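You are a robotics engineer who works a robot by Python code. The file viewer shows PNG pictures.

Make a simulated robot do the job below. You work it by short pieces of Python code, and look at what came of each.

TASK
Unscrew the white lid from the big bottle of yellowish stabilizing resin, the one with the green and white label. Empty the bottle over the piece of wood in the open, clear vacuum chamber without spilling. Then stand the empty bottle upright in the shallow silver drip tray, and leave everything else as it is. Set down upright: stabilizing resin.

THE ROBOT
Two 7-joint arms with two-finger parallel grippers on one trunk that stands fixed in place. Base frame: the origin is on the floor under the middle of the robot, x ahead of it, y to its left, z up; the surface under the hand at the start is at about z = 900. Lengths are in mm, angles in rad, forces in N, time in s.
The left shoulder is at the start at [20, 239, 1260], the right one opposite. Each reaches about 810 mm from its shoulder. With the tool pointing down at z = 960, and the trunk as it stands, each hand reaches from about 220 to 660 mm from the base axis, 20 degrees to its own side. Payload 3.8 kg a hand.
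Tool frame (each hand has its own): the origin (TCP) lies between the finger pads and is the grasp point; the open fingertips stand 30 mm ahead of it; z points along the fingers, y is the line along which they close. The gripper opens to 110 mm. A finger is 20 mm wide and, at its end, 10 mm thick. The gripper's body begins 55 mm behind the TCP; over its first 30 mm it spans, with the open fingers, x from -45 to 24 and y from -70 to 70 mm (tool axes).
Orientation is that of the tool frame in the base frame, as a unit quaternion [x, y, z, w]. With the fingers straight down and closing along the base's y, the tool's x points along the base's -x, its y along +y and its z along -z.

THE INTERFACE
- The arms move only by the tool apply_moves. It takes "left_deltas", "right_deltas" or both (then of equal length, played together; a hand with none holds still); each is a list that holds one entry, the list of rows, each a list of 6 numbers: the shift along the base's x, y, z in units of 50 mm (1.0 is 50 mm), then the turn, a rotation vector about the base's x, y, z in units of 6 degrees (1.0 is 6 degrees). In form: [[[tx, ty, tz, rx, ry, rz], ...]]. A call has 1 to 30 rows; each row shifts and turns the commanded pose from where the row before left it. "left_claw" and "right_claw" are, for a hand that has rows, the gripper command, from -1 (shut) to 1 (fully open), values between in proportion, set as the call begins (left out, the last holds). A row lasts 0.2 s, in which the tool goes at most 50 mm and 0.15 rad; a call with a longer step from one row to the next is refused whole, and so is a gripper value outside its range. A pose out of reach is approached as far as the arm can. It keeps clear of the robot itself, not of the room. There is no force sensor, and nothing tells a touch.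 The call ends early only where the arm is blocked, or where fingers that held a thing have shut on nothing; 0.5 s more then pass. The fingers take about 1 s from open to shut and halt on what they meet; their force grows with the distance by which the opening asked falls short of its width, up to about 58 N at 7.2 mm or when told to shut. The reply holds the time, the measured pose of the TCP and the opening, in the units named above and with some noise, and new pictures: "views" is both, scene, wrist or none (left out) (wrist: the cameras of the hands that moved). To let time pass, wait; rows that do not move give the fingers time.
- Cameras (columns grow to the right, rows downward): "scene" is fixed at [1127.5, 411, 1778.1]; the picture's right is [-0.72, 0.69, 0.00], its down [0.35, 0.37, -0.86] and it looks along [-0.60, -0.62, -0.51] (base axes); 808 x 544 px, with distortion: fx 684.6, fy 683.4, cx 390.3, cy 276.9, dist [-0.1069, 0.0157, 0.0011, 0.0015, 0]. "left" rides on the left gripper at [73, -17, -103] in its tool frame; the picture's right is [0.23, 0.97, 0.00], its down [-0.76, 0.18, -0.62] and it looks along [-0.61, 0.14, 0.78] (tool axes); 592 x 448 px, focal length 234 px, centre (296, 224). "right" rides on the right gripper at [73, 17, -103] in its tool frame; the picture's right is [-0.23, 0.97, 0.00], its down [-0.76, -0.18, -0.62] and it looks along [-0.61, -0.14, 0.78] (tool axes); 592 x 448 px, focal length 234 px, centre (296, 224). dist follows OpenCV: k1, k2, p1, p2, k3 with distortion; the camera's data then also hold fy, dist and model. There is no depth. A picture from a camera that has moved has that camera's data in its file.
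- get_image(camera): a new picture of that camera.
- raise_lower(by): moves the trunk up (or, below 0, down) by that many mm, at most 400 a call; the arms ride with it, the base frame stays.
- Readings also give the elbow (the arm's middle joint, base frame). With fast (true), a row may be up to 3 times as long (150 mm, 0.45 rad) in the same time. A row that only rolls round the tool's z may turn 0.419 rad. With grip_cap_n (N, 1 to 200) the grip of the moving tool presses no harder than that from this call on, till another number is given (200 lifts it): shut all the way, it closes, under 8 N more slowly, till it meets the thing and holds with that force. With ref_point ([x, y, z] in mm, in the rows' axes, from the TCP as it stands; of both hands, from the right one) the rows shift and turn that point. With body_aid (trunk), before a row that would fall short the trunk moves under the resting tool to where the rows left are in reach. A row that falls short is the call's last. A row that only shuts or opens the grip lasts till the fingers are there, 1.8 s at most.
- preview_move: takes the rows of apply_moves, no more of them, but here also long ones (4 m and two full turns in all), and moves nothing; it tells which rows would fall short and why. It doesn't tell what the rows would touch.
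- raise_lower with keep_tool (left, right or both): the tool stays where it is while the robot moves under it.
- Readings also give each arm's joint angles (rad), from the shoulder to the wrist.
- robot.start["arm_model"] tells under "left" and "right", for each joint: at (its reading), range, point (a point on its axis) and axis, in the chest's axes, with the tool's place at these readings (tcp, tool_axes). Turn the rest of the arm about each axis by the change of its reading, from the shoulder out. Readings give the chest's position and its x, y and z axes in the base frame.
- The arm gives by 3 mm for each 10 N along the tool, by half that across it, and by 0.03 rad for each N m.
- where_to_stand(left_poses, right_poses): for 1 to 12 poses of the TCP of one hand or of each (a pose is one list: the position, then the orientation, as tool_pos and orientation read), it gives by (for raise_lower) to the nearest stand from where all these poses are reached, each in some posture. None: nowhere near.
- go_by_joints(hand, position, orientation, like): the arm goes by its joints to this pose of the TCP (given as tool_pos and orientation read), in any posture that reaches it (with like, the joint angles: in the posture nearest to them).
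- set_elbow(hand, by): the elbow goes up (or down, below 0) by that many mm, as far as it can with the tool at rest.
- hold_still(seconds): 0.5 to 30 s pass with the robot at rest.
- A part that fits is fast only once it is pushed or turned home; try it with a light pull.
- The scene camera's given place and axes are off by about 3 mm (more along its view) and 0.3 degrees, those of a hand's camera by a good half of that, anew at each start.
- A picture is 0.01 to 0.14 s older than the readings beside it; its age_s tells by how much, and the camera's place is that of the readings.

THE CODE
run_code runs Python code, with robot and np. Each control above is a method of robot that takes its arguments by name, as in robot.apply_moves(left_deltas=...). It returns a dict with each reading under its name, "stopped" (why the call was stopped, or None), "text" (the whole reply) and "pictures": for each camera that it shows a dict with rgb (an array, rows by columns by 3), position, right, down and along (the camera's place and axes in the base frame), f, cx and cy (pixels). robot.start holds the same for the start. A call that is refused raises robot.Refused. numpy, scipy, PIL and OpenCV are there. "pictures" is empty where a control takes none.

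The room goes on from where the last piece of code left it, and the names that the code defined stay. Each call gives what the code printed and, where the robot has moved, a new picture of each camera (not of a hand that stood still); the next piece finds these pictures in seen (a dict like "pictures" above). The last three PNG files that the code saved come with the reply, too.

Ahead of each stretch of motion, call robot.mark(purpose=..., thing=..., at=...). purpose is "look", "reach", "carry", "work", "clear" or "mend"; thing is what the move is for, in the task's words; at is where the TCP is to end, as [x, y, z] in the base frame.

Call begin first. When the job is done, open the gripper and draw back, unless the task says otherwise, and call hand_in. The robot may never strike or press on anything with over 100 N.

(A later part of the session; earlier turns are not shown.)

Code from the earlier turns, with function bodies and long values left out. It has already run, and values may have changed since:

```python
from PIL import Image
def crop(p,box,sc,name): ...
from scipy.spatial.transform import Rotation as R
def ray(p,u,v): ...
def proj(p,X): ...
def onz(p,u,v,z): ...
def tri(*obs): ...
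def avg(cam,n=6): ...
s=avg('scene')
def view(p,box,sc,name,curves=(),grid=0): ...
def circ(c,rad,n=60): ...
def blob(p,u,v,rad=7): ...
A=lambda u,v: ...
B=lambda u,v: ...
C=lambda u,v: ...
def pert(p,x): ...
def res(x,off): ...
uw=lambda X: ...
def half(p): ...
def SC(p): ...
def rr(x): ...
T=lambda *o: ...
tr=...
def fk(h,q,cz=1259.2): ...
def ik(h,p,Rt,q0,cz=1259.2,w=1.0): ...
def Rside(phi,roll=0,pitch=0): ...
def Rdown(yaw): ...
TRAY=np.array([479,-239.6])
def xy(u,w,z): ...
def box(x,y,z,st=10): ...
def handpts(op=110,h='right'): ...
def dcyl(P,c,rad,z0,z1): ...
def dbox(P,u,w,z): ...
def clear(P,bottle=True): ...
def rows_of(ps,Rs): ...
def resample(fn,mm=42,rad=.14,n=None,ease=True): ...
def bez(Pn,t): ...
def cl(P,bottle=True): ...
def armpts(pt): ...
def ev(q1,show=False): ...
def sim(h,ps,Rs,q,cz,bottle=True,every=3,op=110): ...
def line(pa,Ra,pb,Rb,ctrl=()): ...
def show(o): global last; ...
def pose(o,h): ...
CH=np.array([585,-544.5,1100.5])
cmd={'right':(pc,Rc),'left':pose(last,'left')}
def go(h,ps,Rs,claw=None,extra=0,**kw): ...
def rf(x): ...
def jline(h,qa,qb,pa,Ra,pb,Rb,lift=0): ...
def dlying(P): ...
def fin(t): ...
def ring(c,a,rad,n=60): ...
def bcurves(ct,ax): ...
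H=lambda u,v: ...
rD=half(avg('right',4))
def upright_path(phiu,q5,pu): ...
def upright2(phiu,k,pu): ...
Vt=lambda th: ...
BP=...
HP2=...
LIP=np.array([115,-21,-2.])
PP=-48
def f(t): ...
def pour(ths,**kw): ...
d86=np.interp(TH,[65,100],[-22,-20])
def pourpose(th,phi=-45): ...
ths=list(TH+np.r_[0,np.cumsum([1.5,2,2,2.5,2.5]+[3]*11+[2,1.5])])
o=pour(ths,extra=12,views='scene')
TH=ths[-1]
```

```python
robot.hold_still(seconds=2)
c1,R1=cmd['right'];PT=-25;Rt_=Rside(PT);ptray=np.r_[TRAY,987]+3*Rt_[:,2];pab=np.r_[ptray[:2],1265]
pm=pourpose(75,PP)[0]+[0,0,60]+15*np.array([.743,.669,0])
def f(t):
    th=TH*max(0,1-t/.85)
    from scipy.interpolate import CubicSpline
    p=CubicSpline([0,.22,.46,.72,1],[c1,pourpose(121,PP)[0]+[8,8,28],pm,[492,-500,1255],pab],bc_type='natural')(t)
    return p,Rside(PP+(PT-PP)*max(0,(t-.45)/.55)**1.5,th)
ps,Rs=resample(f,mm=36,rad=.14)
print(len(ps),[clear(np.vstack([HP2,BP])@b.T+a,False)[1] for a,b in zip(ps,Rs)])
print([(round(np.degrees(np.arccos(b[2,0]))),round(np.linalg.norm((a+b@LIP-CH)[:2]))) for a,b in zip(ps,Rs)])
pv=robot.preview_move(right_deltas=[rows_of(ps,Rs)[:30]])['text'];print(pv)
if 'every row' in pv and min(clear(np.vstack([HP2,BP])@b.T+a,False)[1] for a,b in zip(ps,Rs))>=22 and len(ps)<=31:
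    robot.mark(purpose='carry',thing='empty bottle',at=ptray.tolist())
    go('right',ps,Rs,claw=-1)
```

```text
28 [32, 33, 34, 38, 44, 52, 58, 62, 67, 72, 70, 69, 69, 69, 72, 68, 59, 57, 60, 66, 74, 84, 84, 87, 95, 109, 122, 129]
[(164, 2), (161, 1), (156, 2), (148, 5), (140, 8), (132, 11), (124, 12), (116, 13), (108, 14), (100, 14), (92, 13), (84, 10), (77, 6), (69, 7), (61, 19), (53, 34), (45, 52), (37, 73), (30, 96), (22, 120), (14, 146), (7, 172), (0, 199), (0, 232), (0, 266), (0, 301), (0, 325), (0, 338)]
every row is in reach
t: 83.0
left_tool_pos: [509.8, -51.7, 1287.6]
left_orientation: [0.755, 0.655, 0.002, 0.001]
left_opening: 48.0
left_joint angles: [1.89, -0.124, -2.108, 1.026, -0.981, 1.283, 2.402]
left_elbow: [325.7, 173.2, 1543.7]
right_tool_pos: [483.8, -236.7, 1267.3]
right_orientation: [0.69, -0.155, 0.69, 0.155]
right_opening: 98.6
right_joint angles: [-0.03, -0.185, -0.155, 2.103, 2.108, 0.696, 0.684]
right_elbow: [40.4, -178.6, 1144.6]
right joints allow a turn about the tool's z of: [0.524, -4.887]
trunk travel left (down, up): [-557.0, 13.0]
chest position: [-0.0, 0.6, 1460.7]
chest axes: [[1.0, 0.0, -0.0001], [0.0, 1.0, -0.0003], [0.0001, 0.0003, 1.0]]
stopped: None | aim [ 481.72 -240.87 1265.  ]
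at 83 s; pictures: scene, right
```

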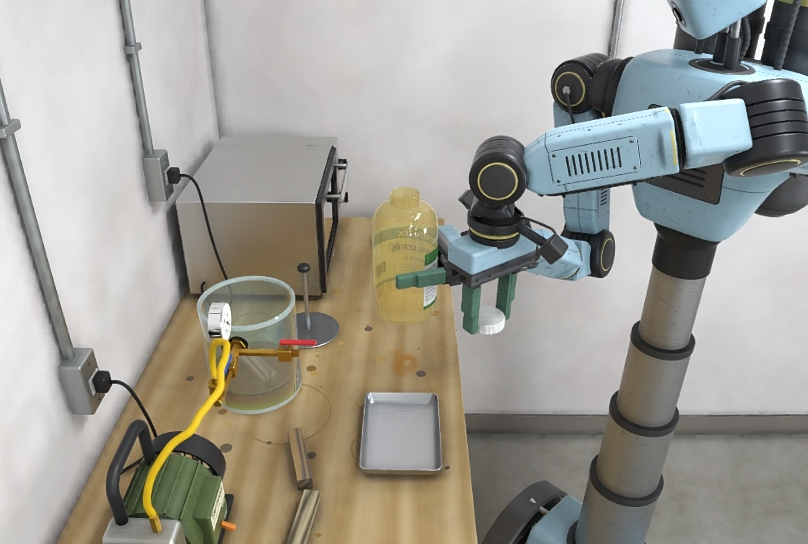

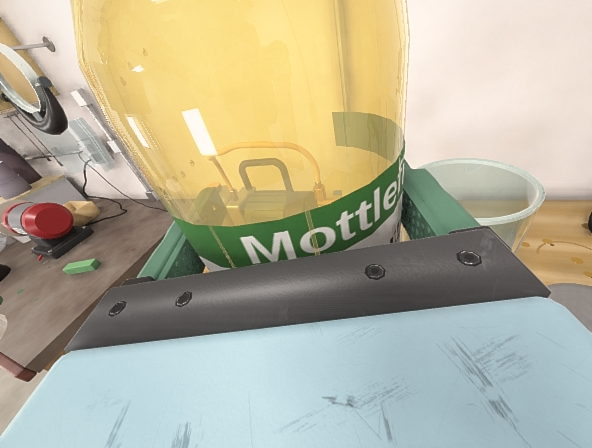

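```python
robot.mark(purpose='carry',thing='empty bottle',at=ptray.tolist())
show(robot.raise_lower(by=-250))
sM=SC(avg('scene',5));lM=half(avg('left',3));pr,Rr=pose(last,'right')
foot=pr+Rr@[-85.5,0,-3];print(foot)
cv=[circ(foot,47),circ(np.r_[foot[:2],902],47,24),tr]
view(sM,(330,300,500,500),6,'b.png',cv,grid=20);view(lM,(0,0,592,300),2,'a.png',cv+[circ(xy(330,440,900),25,24)])
```

```text
t: 86.7
left_tool_pos: [509.5, -50.7, 1038.2]
left_orientation: [0.755, 0.655, 0.002, 0.001]
left_opening: 48.0
left_joint angles: [1.894, -0.122, -2.112, 1.03, -0.977, 1.281, 2.402]
left_elbow: [327.0, 173.4, 1296.0]
right_tool_pos: [483.3, -238.8, 1018.1]
right_orientation: [0.689, -0.156, 0.69, 0.154]
right_opening: 98.6
right_joint angles: [-0.028, -0.18, -0.157, 2.105, 2.114, 0.7, 0.684]
right_elbow: [42.0, -177.0, 893.6]
trunk travel left (down, up): [-307.0, 263.0]
chest position: [0.6, 0.3, 1211.0]
chest axes: [[1.0, 0.0, -0.0001], [0.0, 1.0, 0.0], [0.0001, 0.0, 1.0]]
[ 480.76 -237.31  932.6 ]
at 87 s; pictures: scene, right, left, b.png, a.png
```

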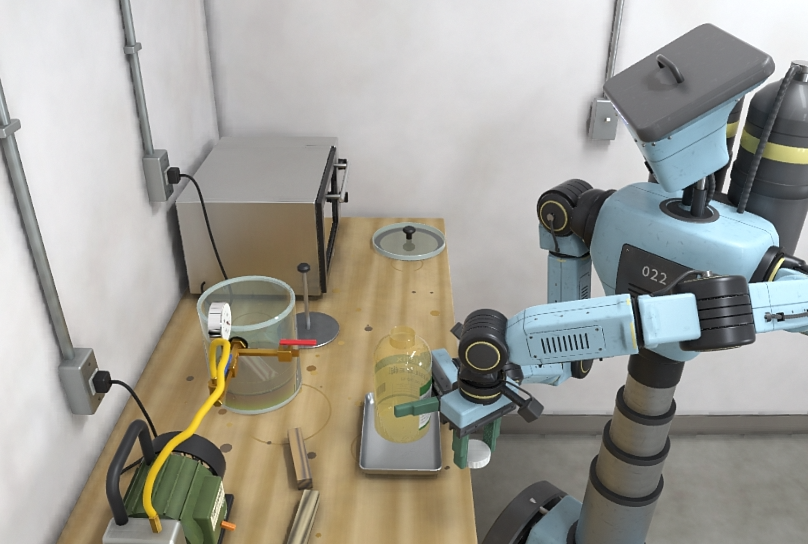

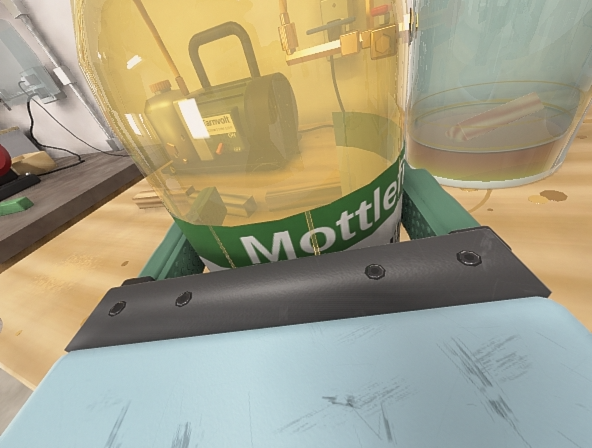

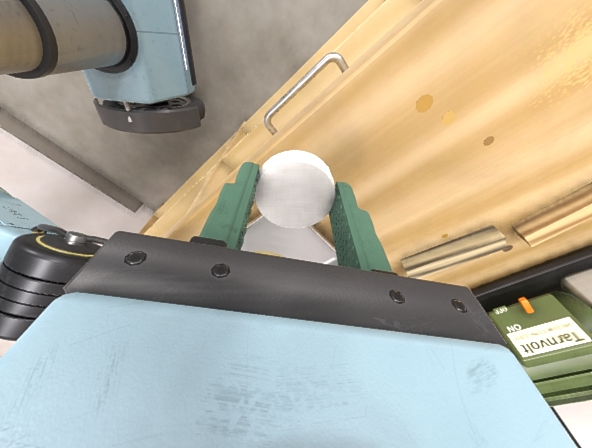

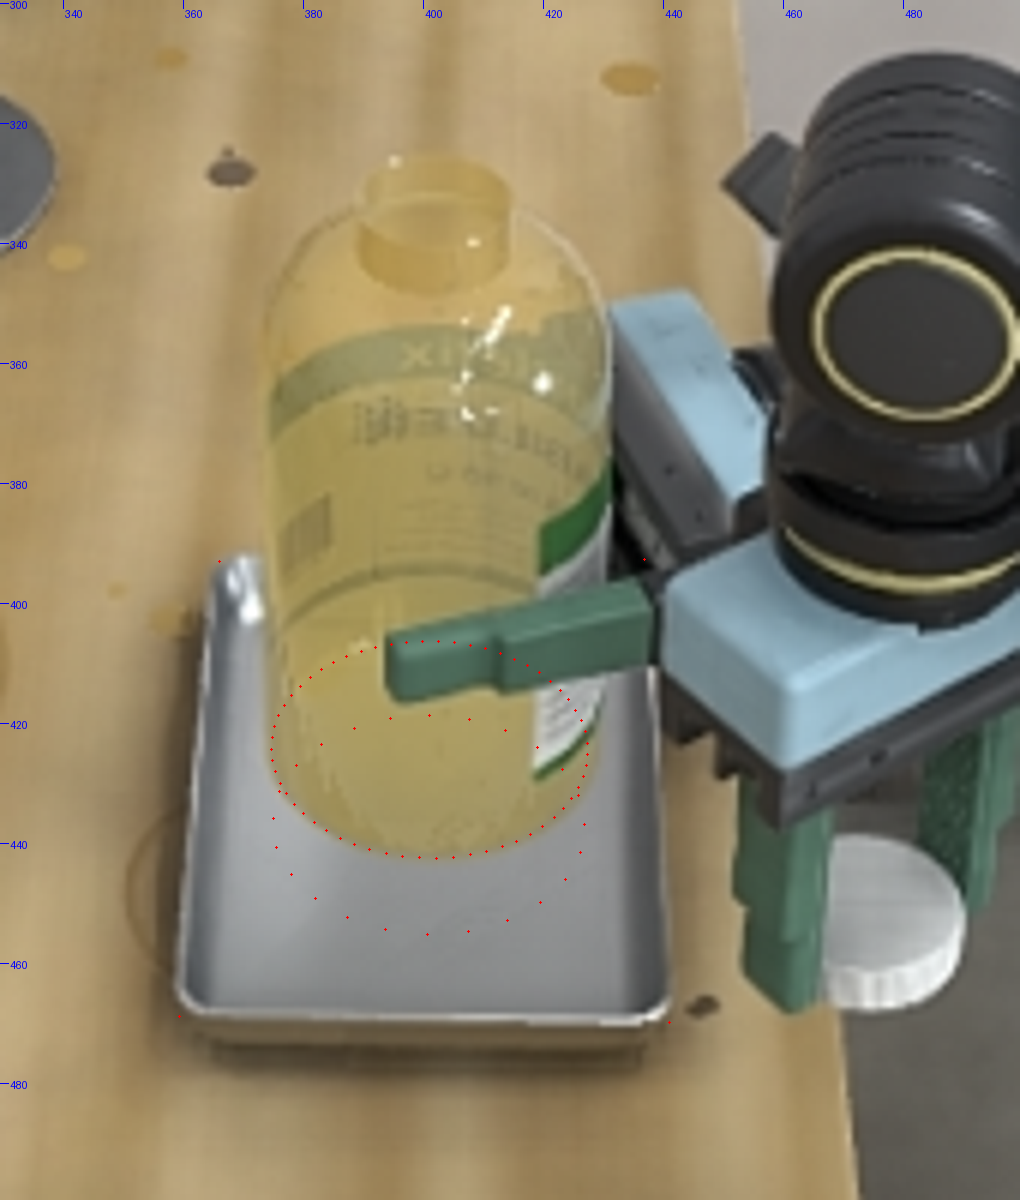

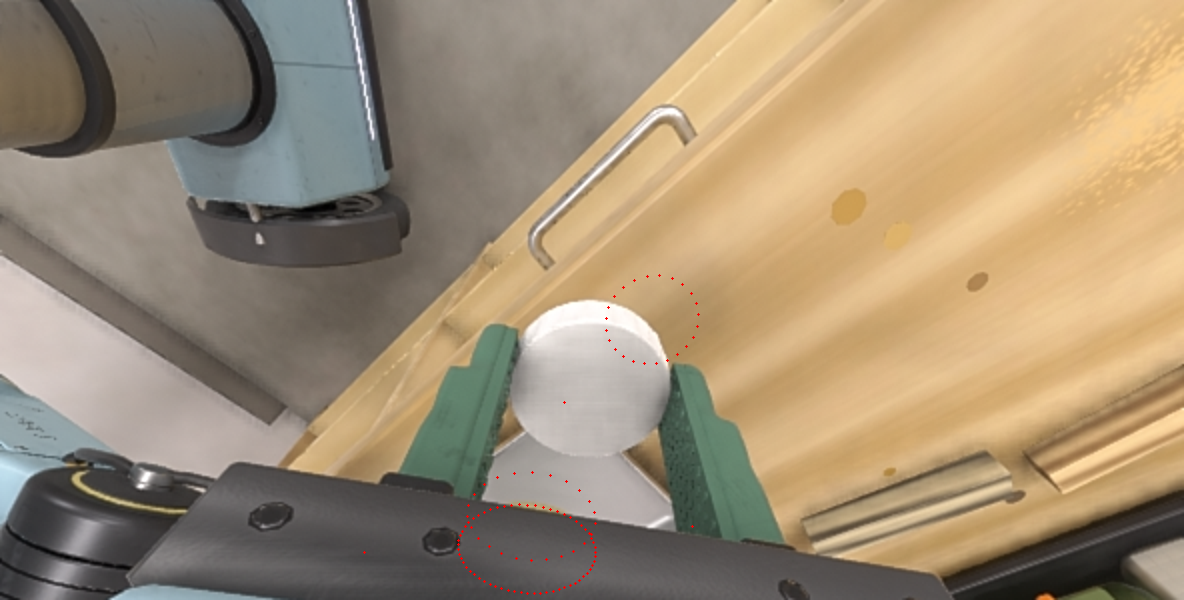

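```python
pdn=pr+[0,-1.5,-32.5];zt=Rt_[:,2]
psd=[pr+(pdn-pr)*k for k in(0,.15,.4,.65,.83,.94,1)]
pv=robot.preview_move(right_deltas=[rows_of(psd+[pdn-50*zt+[0,0,5],pdn-110*zt+[0,0,15]],[Rt_]*9)])['text'];print(pv)
robot.mark(purpose='carry',thing='empty bottle',at=pdn.tolist())
go('right',psd,[Rt_]*7,claw=-1)
sN=SC(avg('scene',5));rN=half(avg('right',3));pr,Rr=pose(last,'right');foot=pr+Rr@[-85.5,0,-3];print(foot,Rr[:,0]*100)
view(sN,(330,300,500,500),6,'b.png',[circ(np.r_[foot[:2],901.5],47,24)],grid=20)
Image.fromarray(np.vstack([rD['rgb'][130:290,100:460],rN['rgb'][130:290,100:460]])).resize((1080,960),Image.BICUBIC).save('a.png')
```

```text
every row is in reach
t: 88.7
left_tool_pos: [510.0, -51.9, 1038.5]
left_orientation: [0.755, 0.655, 0.002, 0.001]
left_opening: 48.0
left_joint angles: [1.894, -0.122, -2.114, 1.03, -0.977, 1.281, 2.402]
left_elbow: [327.0, 173.4, 1296.0]
right_tool_pos: [483.0, -239.0, 989.1]
right_orientation: [0.688, -0.154, 0.692, 0.157]
right_opening: 98.6
right_joint angles: [-0.058, -0.133, -0.171, 2.04, 2.016, 0.674, 0.846]
right_elbow: [31.5, -189.2, 889.1]
right joints allow a turn about the tool's z of: [0.698, -5.061]
trunk travel left (down, up): [-307.0, 263.0]
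chest position: [-0.0, 0.3, 1210.1]
chest axes: [[1.0, 0.0, 0.0005], [0.0, 1.0, -0.0002], [-0.0005, 0.0002, 1.0]]
stopped: None | aim [ 483.3 -240.3  985.6]
[ 480.68 -238.17  903.58] [ -0.46   0.54 100.  ]
at 89 s; pictures: scene, right, b.png, a.png
```

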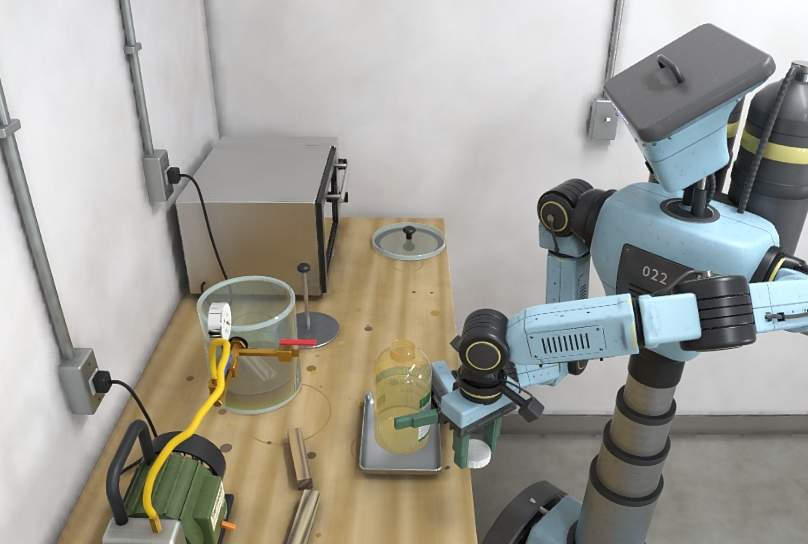

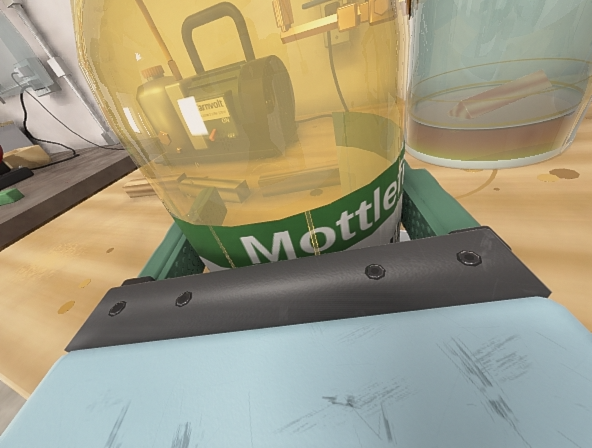

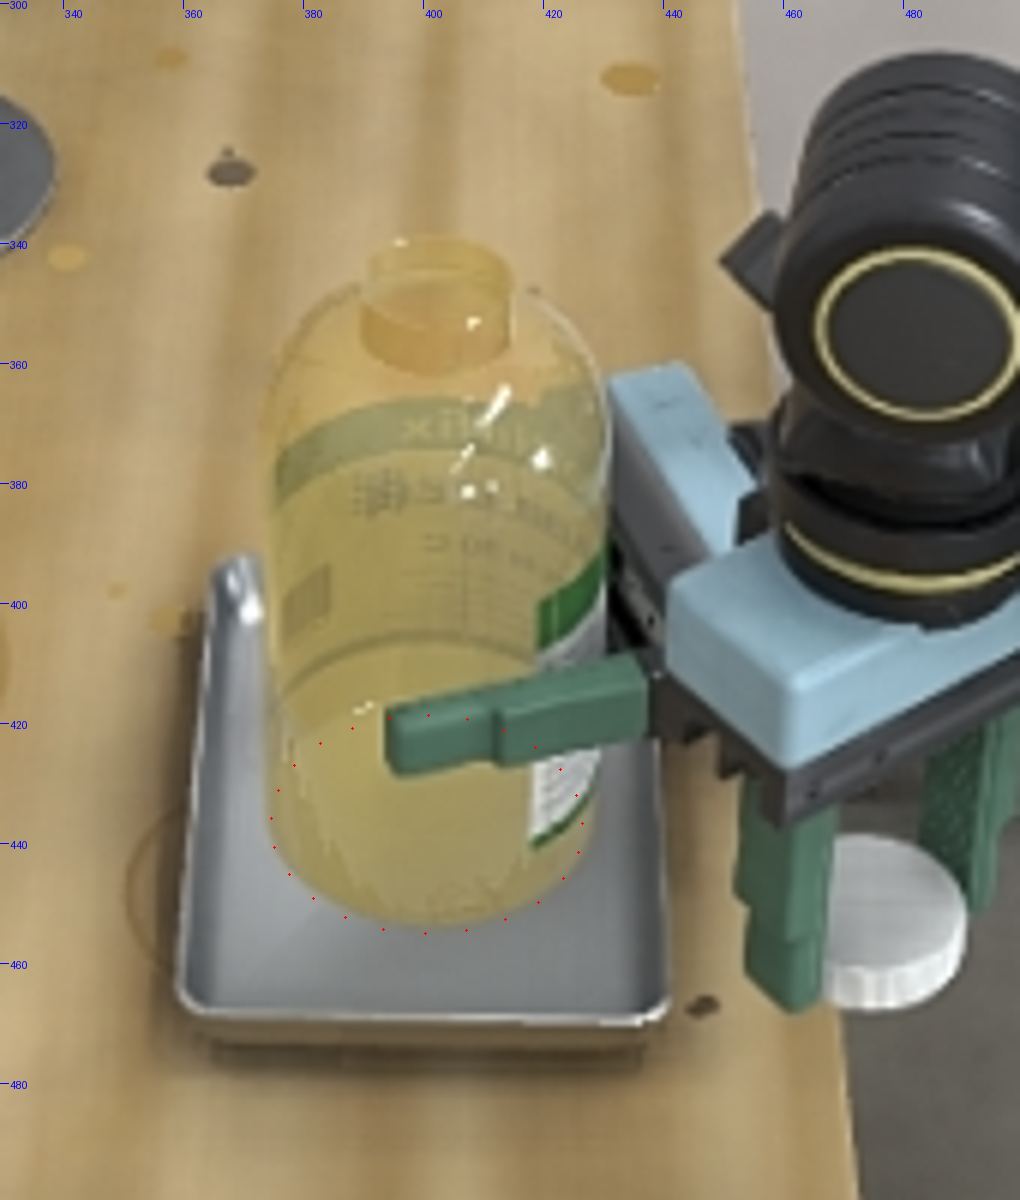

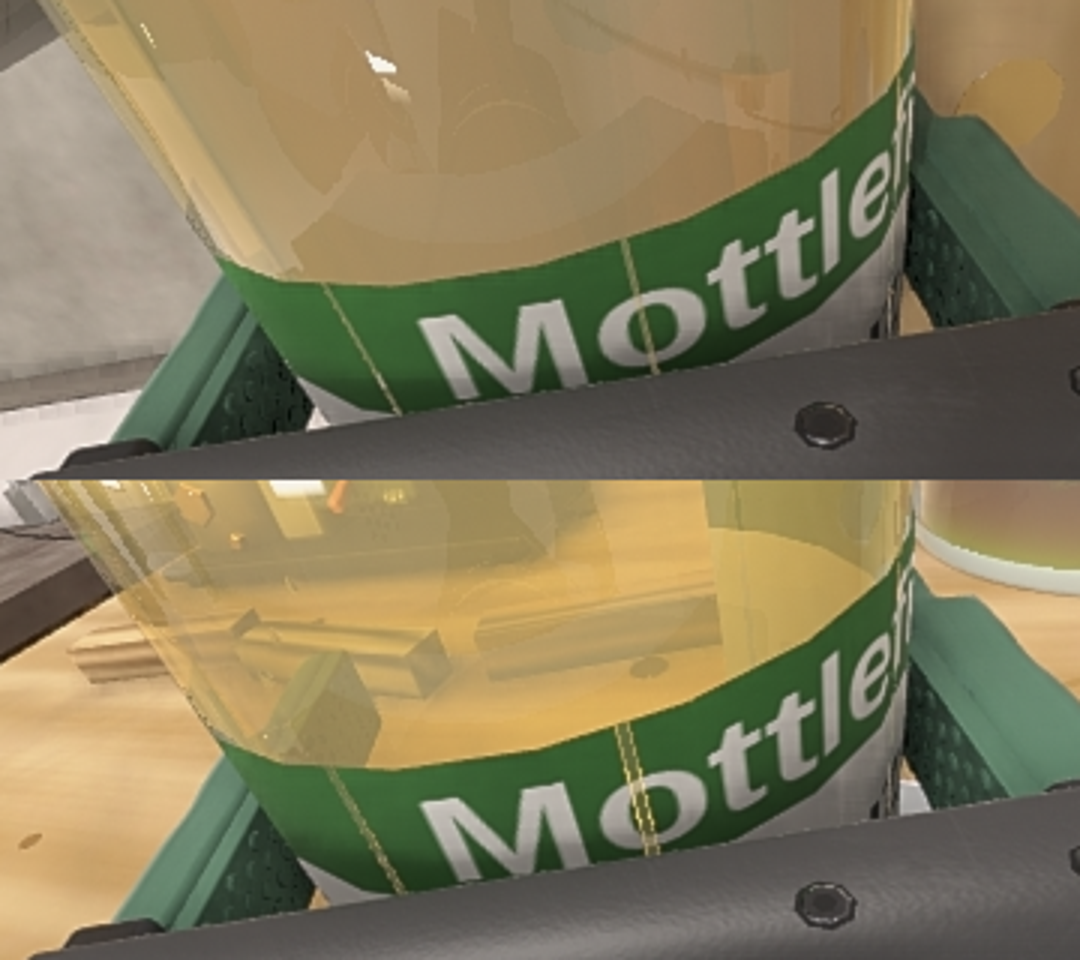

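```python
pout=pdn-115*zt+[0,0,18]
robot.mark(purpose='clear',thing='empty bottle',at=pout.tolist())
show(robot.apply_moves(right_deltas=[[[0]*6]],right_claw=1))
if last['right_opening']>108:
    go('right',*resample(line(pdn,Rt_,pout,Rt_),mm=25))
pl,Rl=pose(last,'left');RL=cmd['left'][1];uv=np.array([.7071,.7071,0])
for u,w,tilt in((325,436,0),(325,441,0),(325,446,0),(325,446,2),(325,452,3)):
    Rt=R.from_rotvec(-np.radians(tilt)*uv).as_matrix()@RL;p=xy(u,w,931)
    ps,Rs=resample(line(pl,RL,p,Rt,[p+[0,0,70]]),mm=22)
    print(u,w,tilt,min(dcyl(handpts(70,'left')@b.T+a,TRAY,50,900,1102).min() for a,b in zip(ps,Rs)).round(),robot.preview_move(left_deltas=[rows_of(ps,Rs)])['text'][:150])
sO=SC(avg('scene',5));lO=half(avg('left',3))
cv=[circ(pl-[0,0,19],25),circ(pl-[0,0,33],25)]
view(sO,(420,400,520,500),8,'b.png',cv);view(lO,(230,130,360,250),7,'a.png',cv)
```

```text
t: 90.3
left_tool_pos: [510.8, -52.0, 1037.3]
left_orientation: [0.755, 0.655, 0.002, 0.001]
left_opening: 48.0
left_joint angles: [1.894, -0.124, -2.112, 1.026, -0.977, 1.283, 2.4]
left_elbow: [325.8, 176.6, 1296.9]
right_tool_pos: [482.9, -240.9, 983.8]
right_orientation: [0.69, -0.156, 0.689, 0.155]
right_opening: 109.9
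right_joint angles: [-0.063, -0.133, -0.166, 2.033, 2.016, 0.668, 0.857]
right_elbow: [26.9, -192.1, 891.4]
right joints allow a turn about the tool's z of: [0.698, -5.061]
trunk travel left (down, up): [-307.0, 263.0]
chest position: [0.5, -0.1, 1210.0]
chest axes: [[1.0, 0.0, 0.0], [0.0, 1.0, 0.0001], [0.0, -0.0001, 1.0]]
t: 92.2
left_tool_pos: [510.8, -51.9, 1037.2]
left_orientation: [0.755, 0.655, 0.002, 0.001]
left_opening: 48.0
left_joint angles: [1.894, -0.124, -2.112, 1.026, -0.977, 1.283, 2.4]
left_elbow: [325.8, 176.6, 1296.9]
right_tool_pos: [379.4, -193.2, 1000.7]
right_orientation: [0.691, -0.156, 0.689, 0.155]
right_opening: 109.9
right_joint angles: [-0.363, -0.147, -0.407, 2.299, 1.768, 0.766, 0.934]
right_elbow: [-68.8, -181.1, 902.9]
right joints allow a turn about the tool's z of: [1.222, -4.363]
trunk travel left (down, up): [-307.0, 263.0]
chest position: [-1.0, 0.5, 1210.3]
chest axes: [[1.0, 0.0, -0.0001], [0.0, 1.0, 0.0], [0.0001, 0.0, 1.0]]
stopped: None | aim [ 379.07 -191.7  1003.6 ]
325 436 0 68.0 every row is in reach
325 441 0 65.0 every row is in reach
325 446 0 62.0 left hand would fall short: row 8 (row 8: the arm would meet the robot's body; short by 7.0 mm and 0.0 rad; the last pose is in reach with the trunk m
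325 446 2 65.0 every row is in reach
325 452 3 62.0 every row is in reach
at 92 s; pictures: scene, right, b.png, a.png
```

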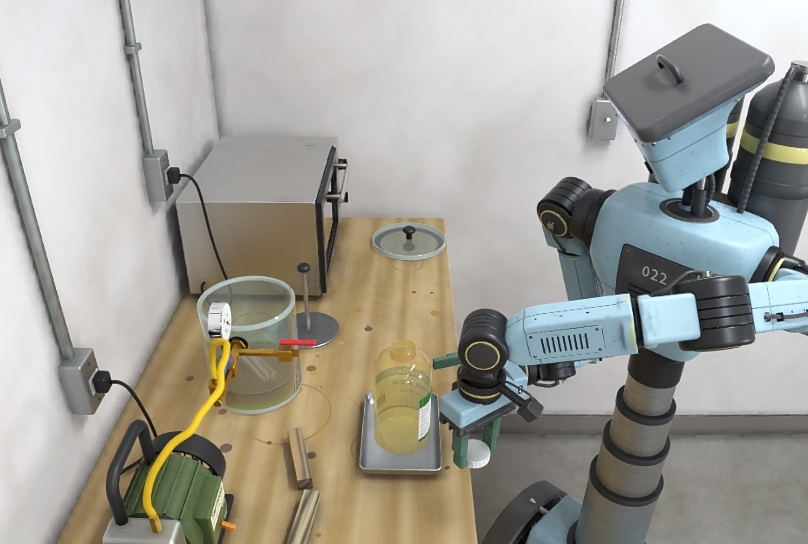

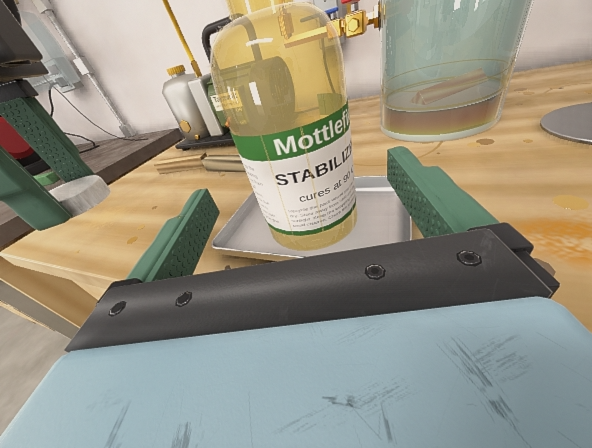

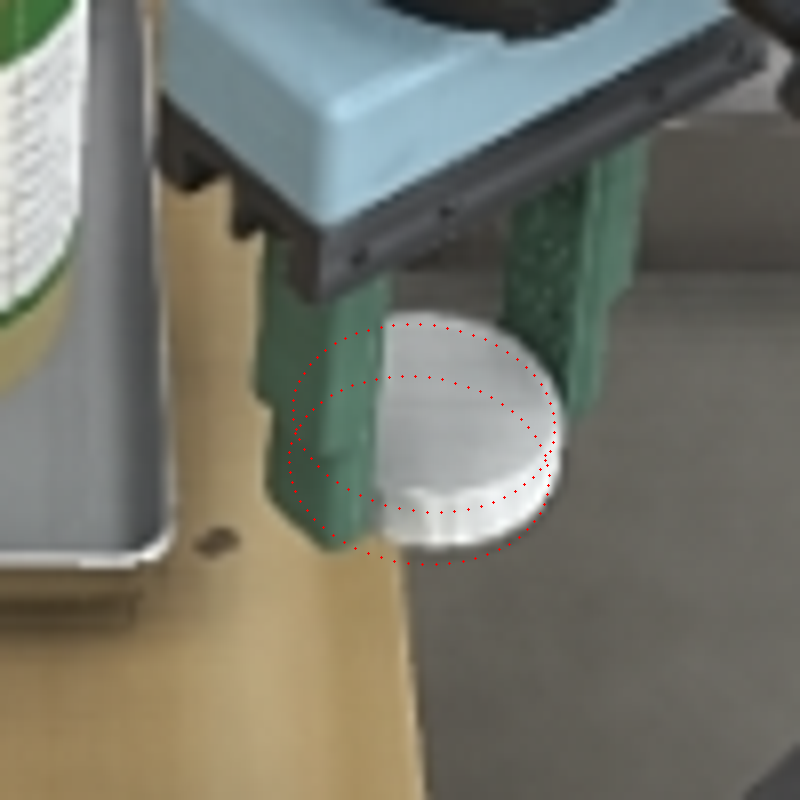

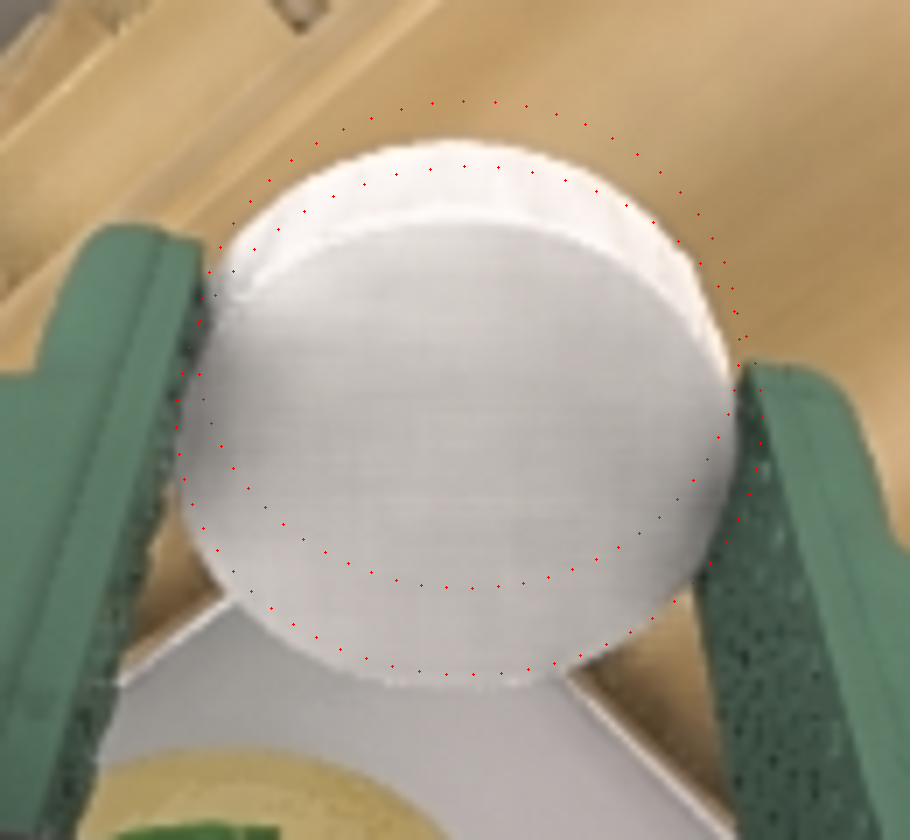

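```python
Rt=R.from_rotvec(-np.radians(1.5)*uv).as_matrix()@RL;plid=xy(325,440,931.5)
ps,Rs=resample(line(pl,RL,plid+[0,0,3],Rt,[plid+[0,0,70]]),mm=22);ps.append(plid);Rs.append(Rt)
pv=robot.preview_move(left_deltas=[rows_of(ps,Rs)])['text'];print(pv)
if 'every row' in pv:
    robot.mark(purpose='carry',thing='white lid',at=plid.tolist())
    go('left',ps,Rs,claw=-1)
    sO=SC(avg('scene',5));view(sO,(400,430,510,540),8,'b.png',[circ(np.r_[pose(last,'left')[0][:2],900],24.5)])
```

```text
every row is in reach
t: 94.5
left_tool_pos: [538.8, -80.6, 932.0]
left_orientation: [0.756, 0.654, -0.001, 0.014]
left_opening: 48.0
left_joint angles: [1.543, -0.305, -2.046, 0.565, -1.18, 1.278, 2.25]
left_elbow: [317.5, 119.1, 1189.3]
right_tool_pos: [379.1, -192.8, 1000.9]
right_orientation: [0.69, -0.156, 0.689, 0.155]
right_opening: 109.9
right_joint angles: [-0.365, -0.147, -0.407, 2.299, 1.765, 0.766, 0.937]
right_elbow: [-66.5, -181.5, 905.5]
left joints allow a turn about the tool's z of: [5.236, -0.698]
trunk travel left (down, up): [-307.0, 263.0]
chest position: [-1.0, 0.7, 1210.8]
chest axes: [[1.0, 0.0, -0.0001], [0.0, 1.0, -0.0001], [0.0001, 0.0001, 1.0]]
stopped: None | aim [540.93 -81.32 931.5 ]
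at 94 s; pictures: scene, right, left, b.png
```

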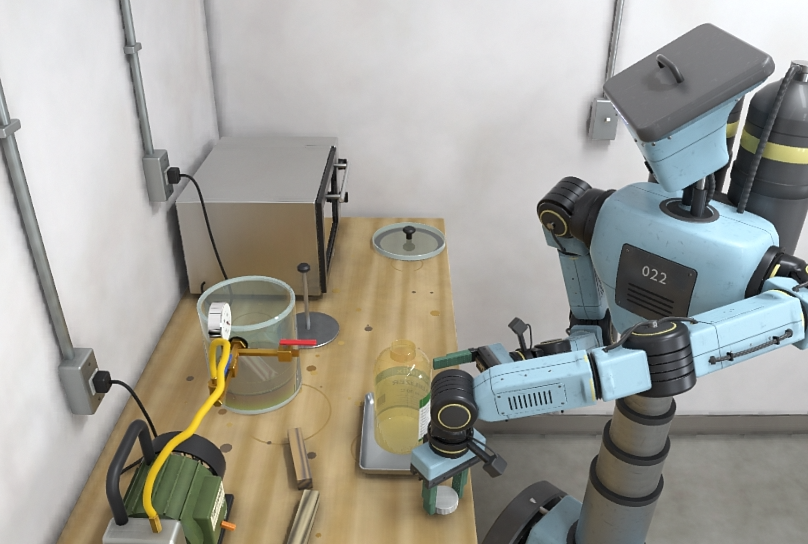

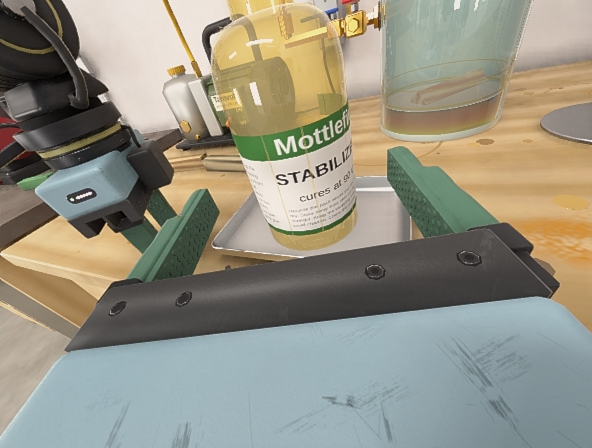

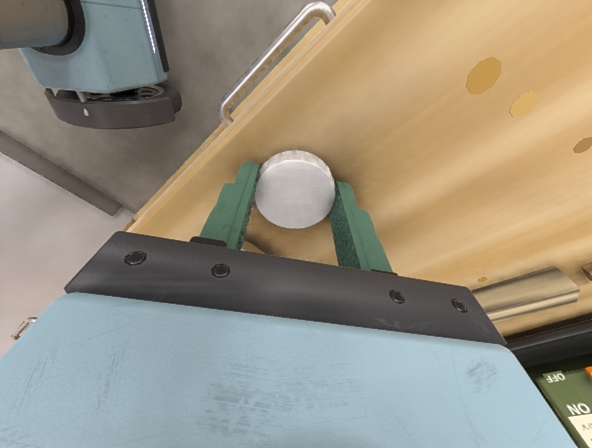

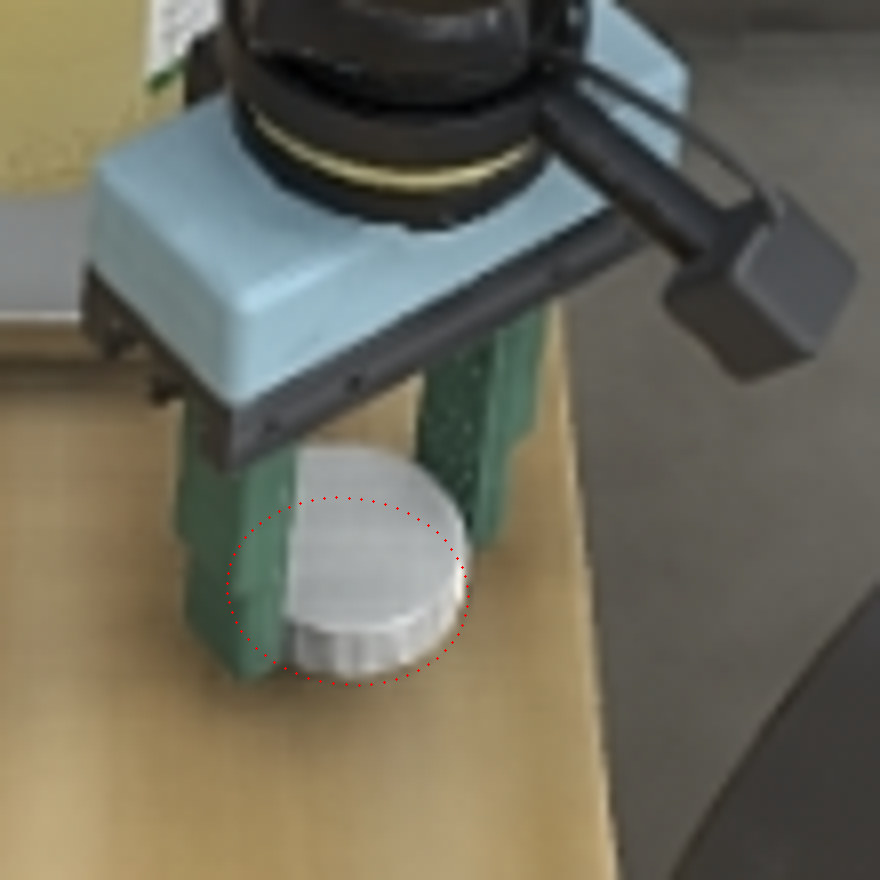

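```python
pend=xy(375,365,1060)
robot.mark(purpose='clear',thing='white lid',at=pend.tolist())
show(robot.apply_moves(left_deltas=[[[0]*6]],left_claw=.2))
ps,Rs=resample(line(plid,Rt,pend,Rt,[plid+[0,0,85]]),mm=36)
go('left',ps,Rs,claw=.5)
sZ=SC(avg('scene',6));rZ=half(avg('right',4))
Image.fromarray(np.hstack([s['rgb'][210:544,90:480],sZ['rgb'][210:544,90:480]])).resize((1560,668),Image.BICUBIC).save('a.png')
view(rZ,(180,0,540,280),3,'b.png');view(sZ,(180,250,480,540),4,'c.png')
```

```text
t: 95.6
left_tool_pos: [541.2, -82.7, 929.7]
left_orientation: [0.756, 0.655, -0.001, 0.014]
left_opening: 66.1
left_joint angles: [1.538, -0.312, -2.047, 0.548, -1.178, 1.279, 2.243]
left_elbow: [318.2, 114.3, 1187.7]
right_tool_pos: [379.0, -192.9, 1000.7]
right_orientation: [0.69, -0.155, 0.69, 0.154]
right_opening: 109.9
right_joint angles: [-0.365, -0.147, -0.407, 2.299, 1.765, 0.766, 0.937]
right_elbow: [-66.5, -181.5, 905.5]
left joints allow a turn about the tool's z of: [5.236, -0.698]
trunk travel left (down, up): [-307.0, 263.0]
chest position: [-1.1, 0.5, 1210.8]
chest axes: [[1.0, 0.0, 0.0], [0.0, 1.0, 0.0], [0.0, 0.0, 1.0]]
t: 97.4
left_tool_pos: [521.7, 5.1, 1059.4]
left_orientation: [0.756, 0.655, -0.001, 0.014]
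left_opening: 82.1
left_joint angles: [1.878, 0.082, -1.972, 1.168, -1.136, 1.337, 2.407]
left_elbow: [330.9, 238.5, 1297.6]
right_tool_pos: [379.0, -192.9, 1000.7]
right_orientation: [0.691, -0.155, 0.689, 0.154]
right_opening: 109.9
right_joint angles: [-0.365, -0.147, -0.407, 2.299, 1.765, 0.766, 0.937]
right_elbow: [-66.5, -181.5, 905.5]
left joints allow a turn about the tool's z of: [5.411, -0.873]
trunk travel left (down, up): [-307.0, 263.0]
chest position: [-1.1, 0.5, 1210.8]
chest axes: [[1.0, 0.0, 0.0], [0.0, 1.0, 0.0], [0.0, 0.0, 1.0]]
stopped: None | aim [ 523.25    7.07 1060.  ]
at 97 s; pictures: scene, right, left, a.png, b.png, c.png
```

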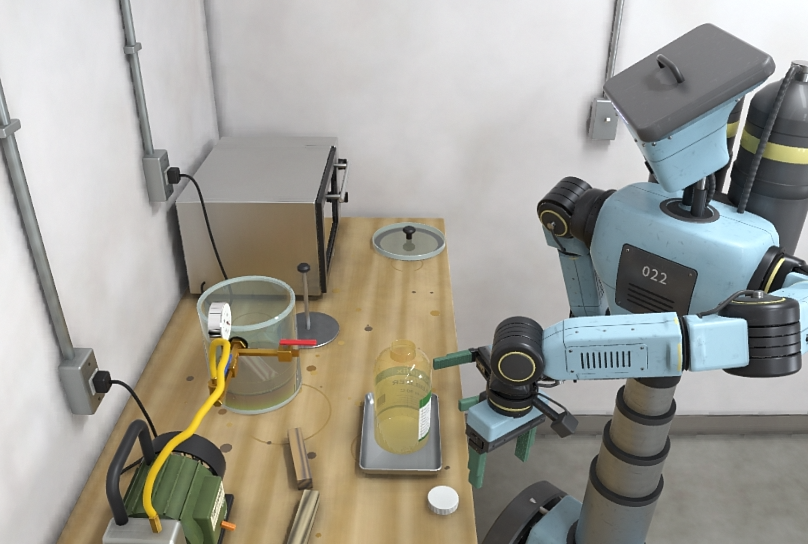

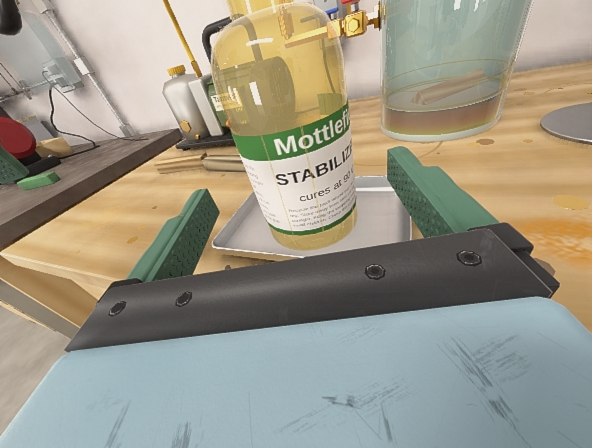

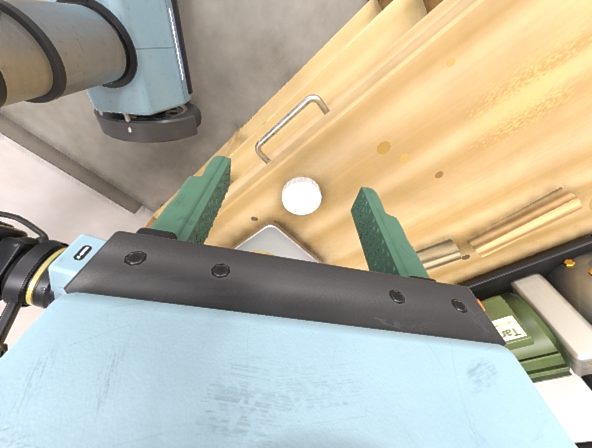

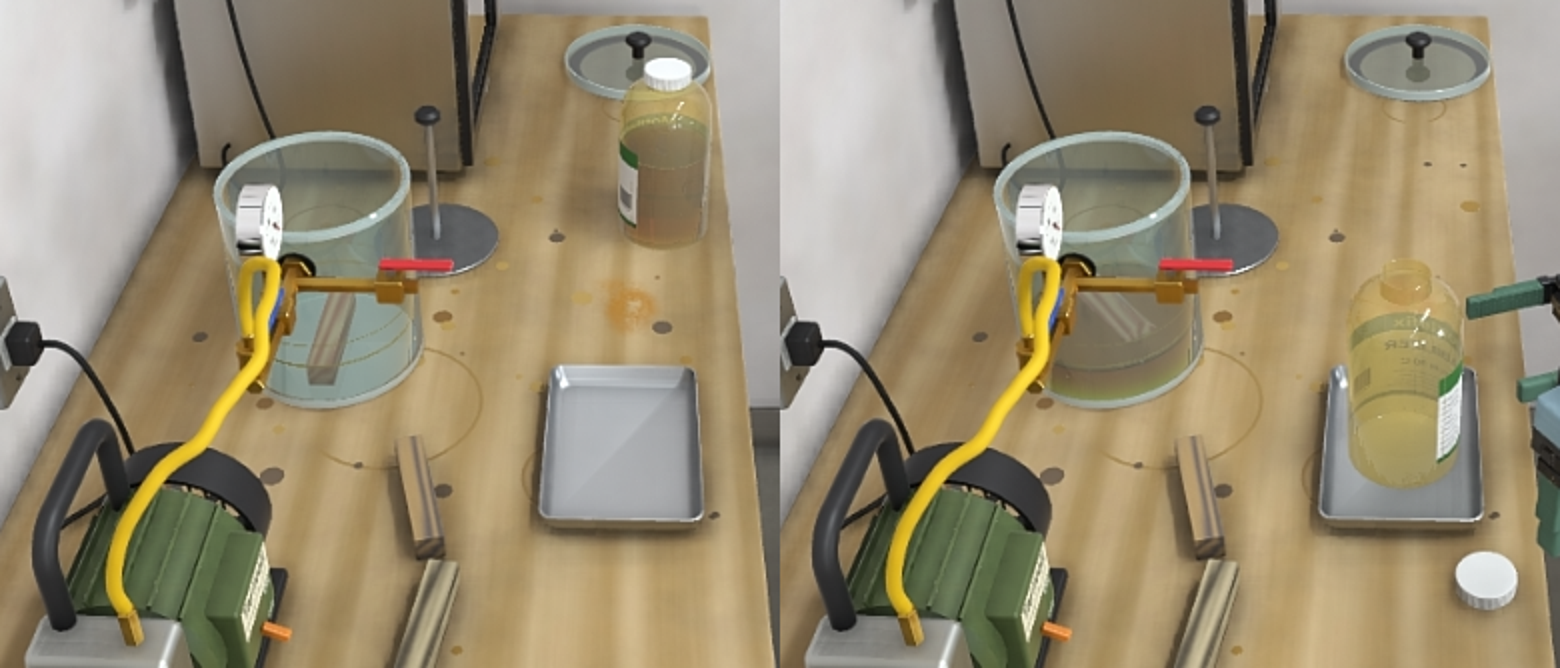

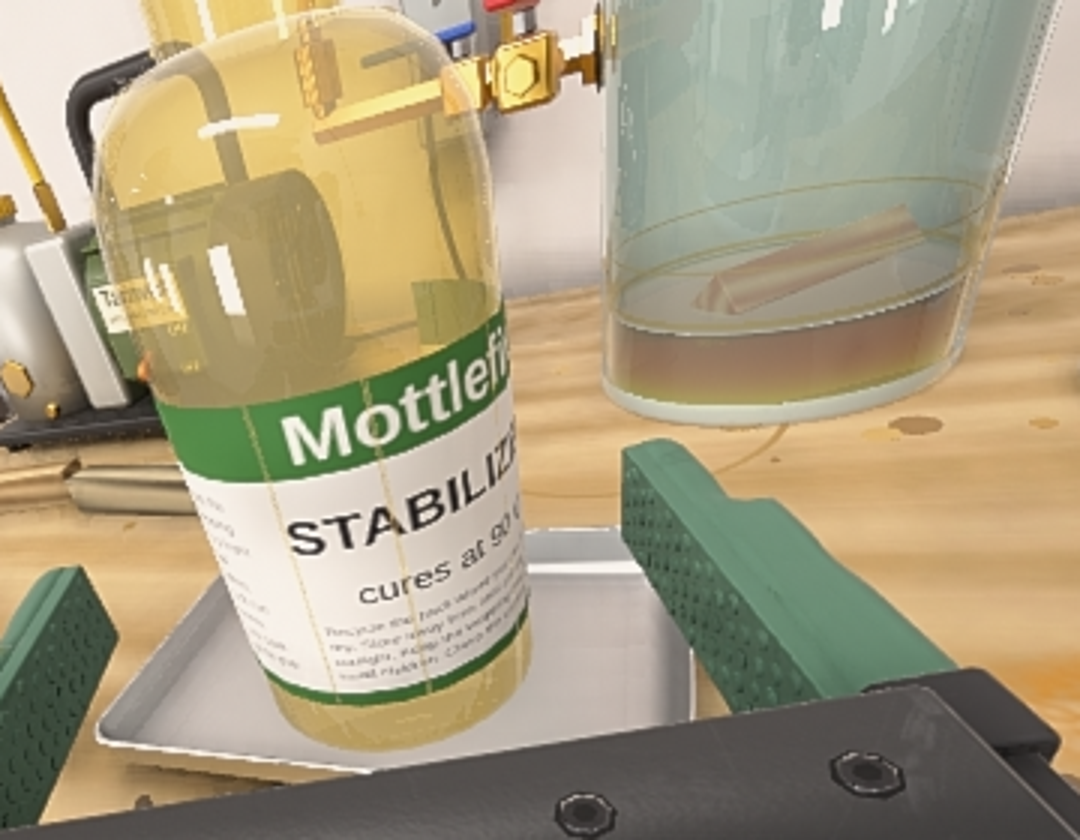

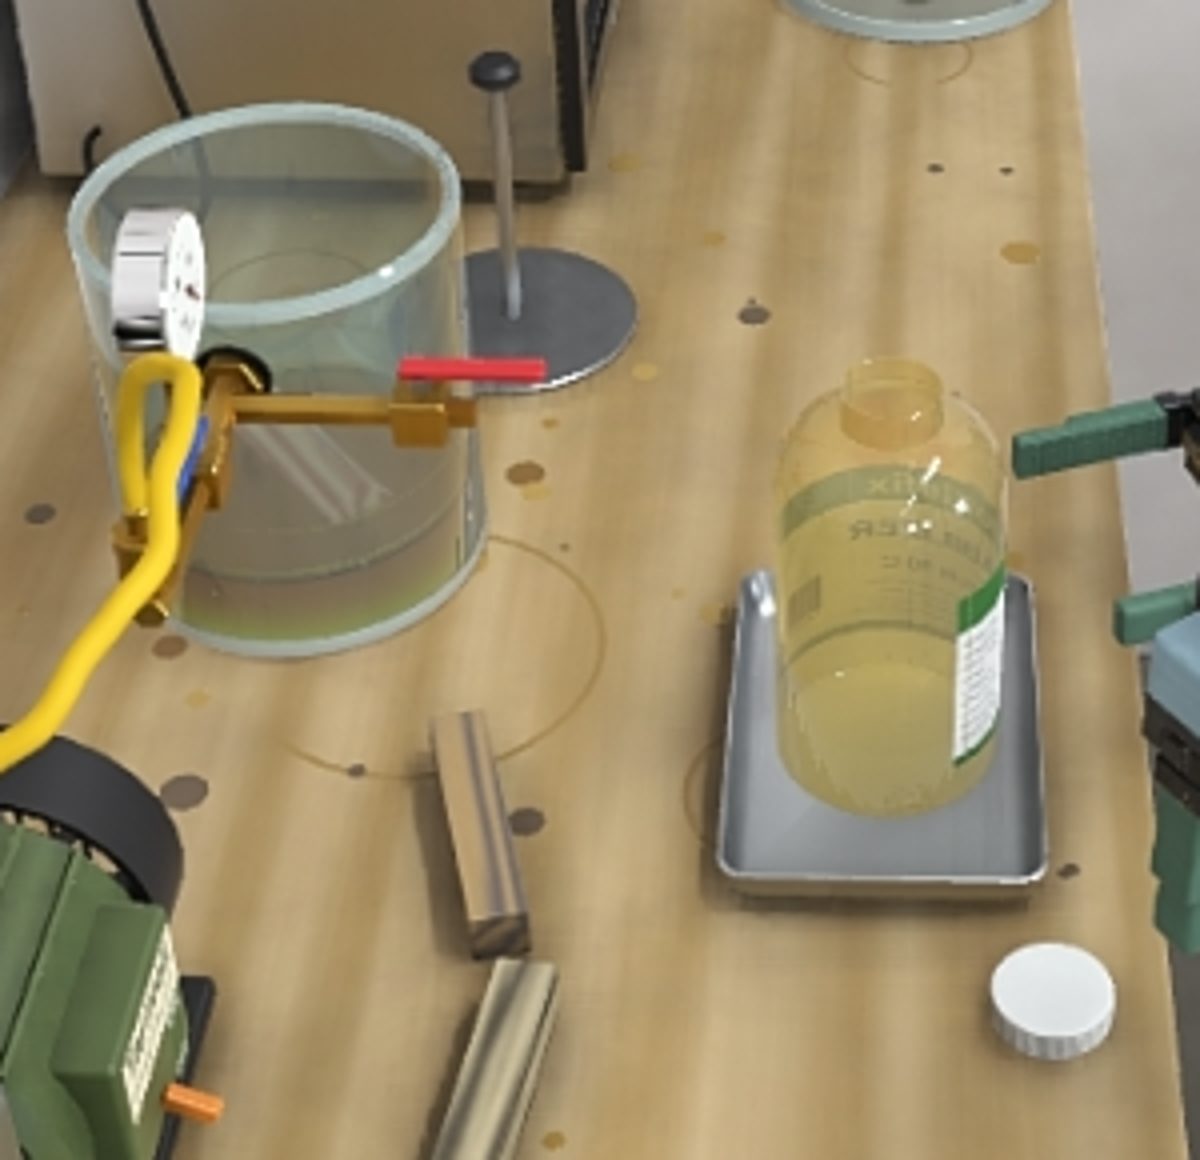

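Request:
hand_in()

```text
Handed in.
```

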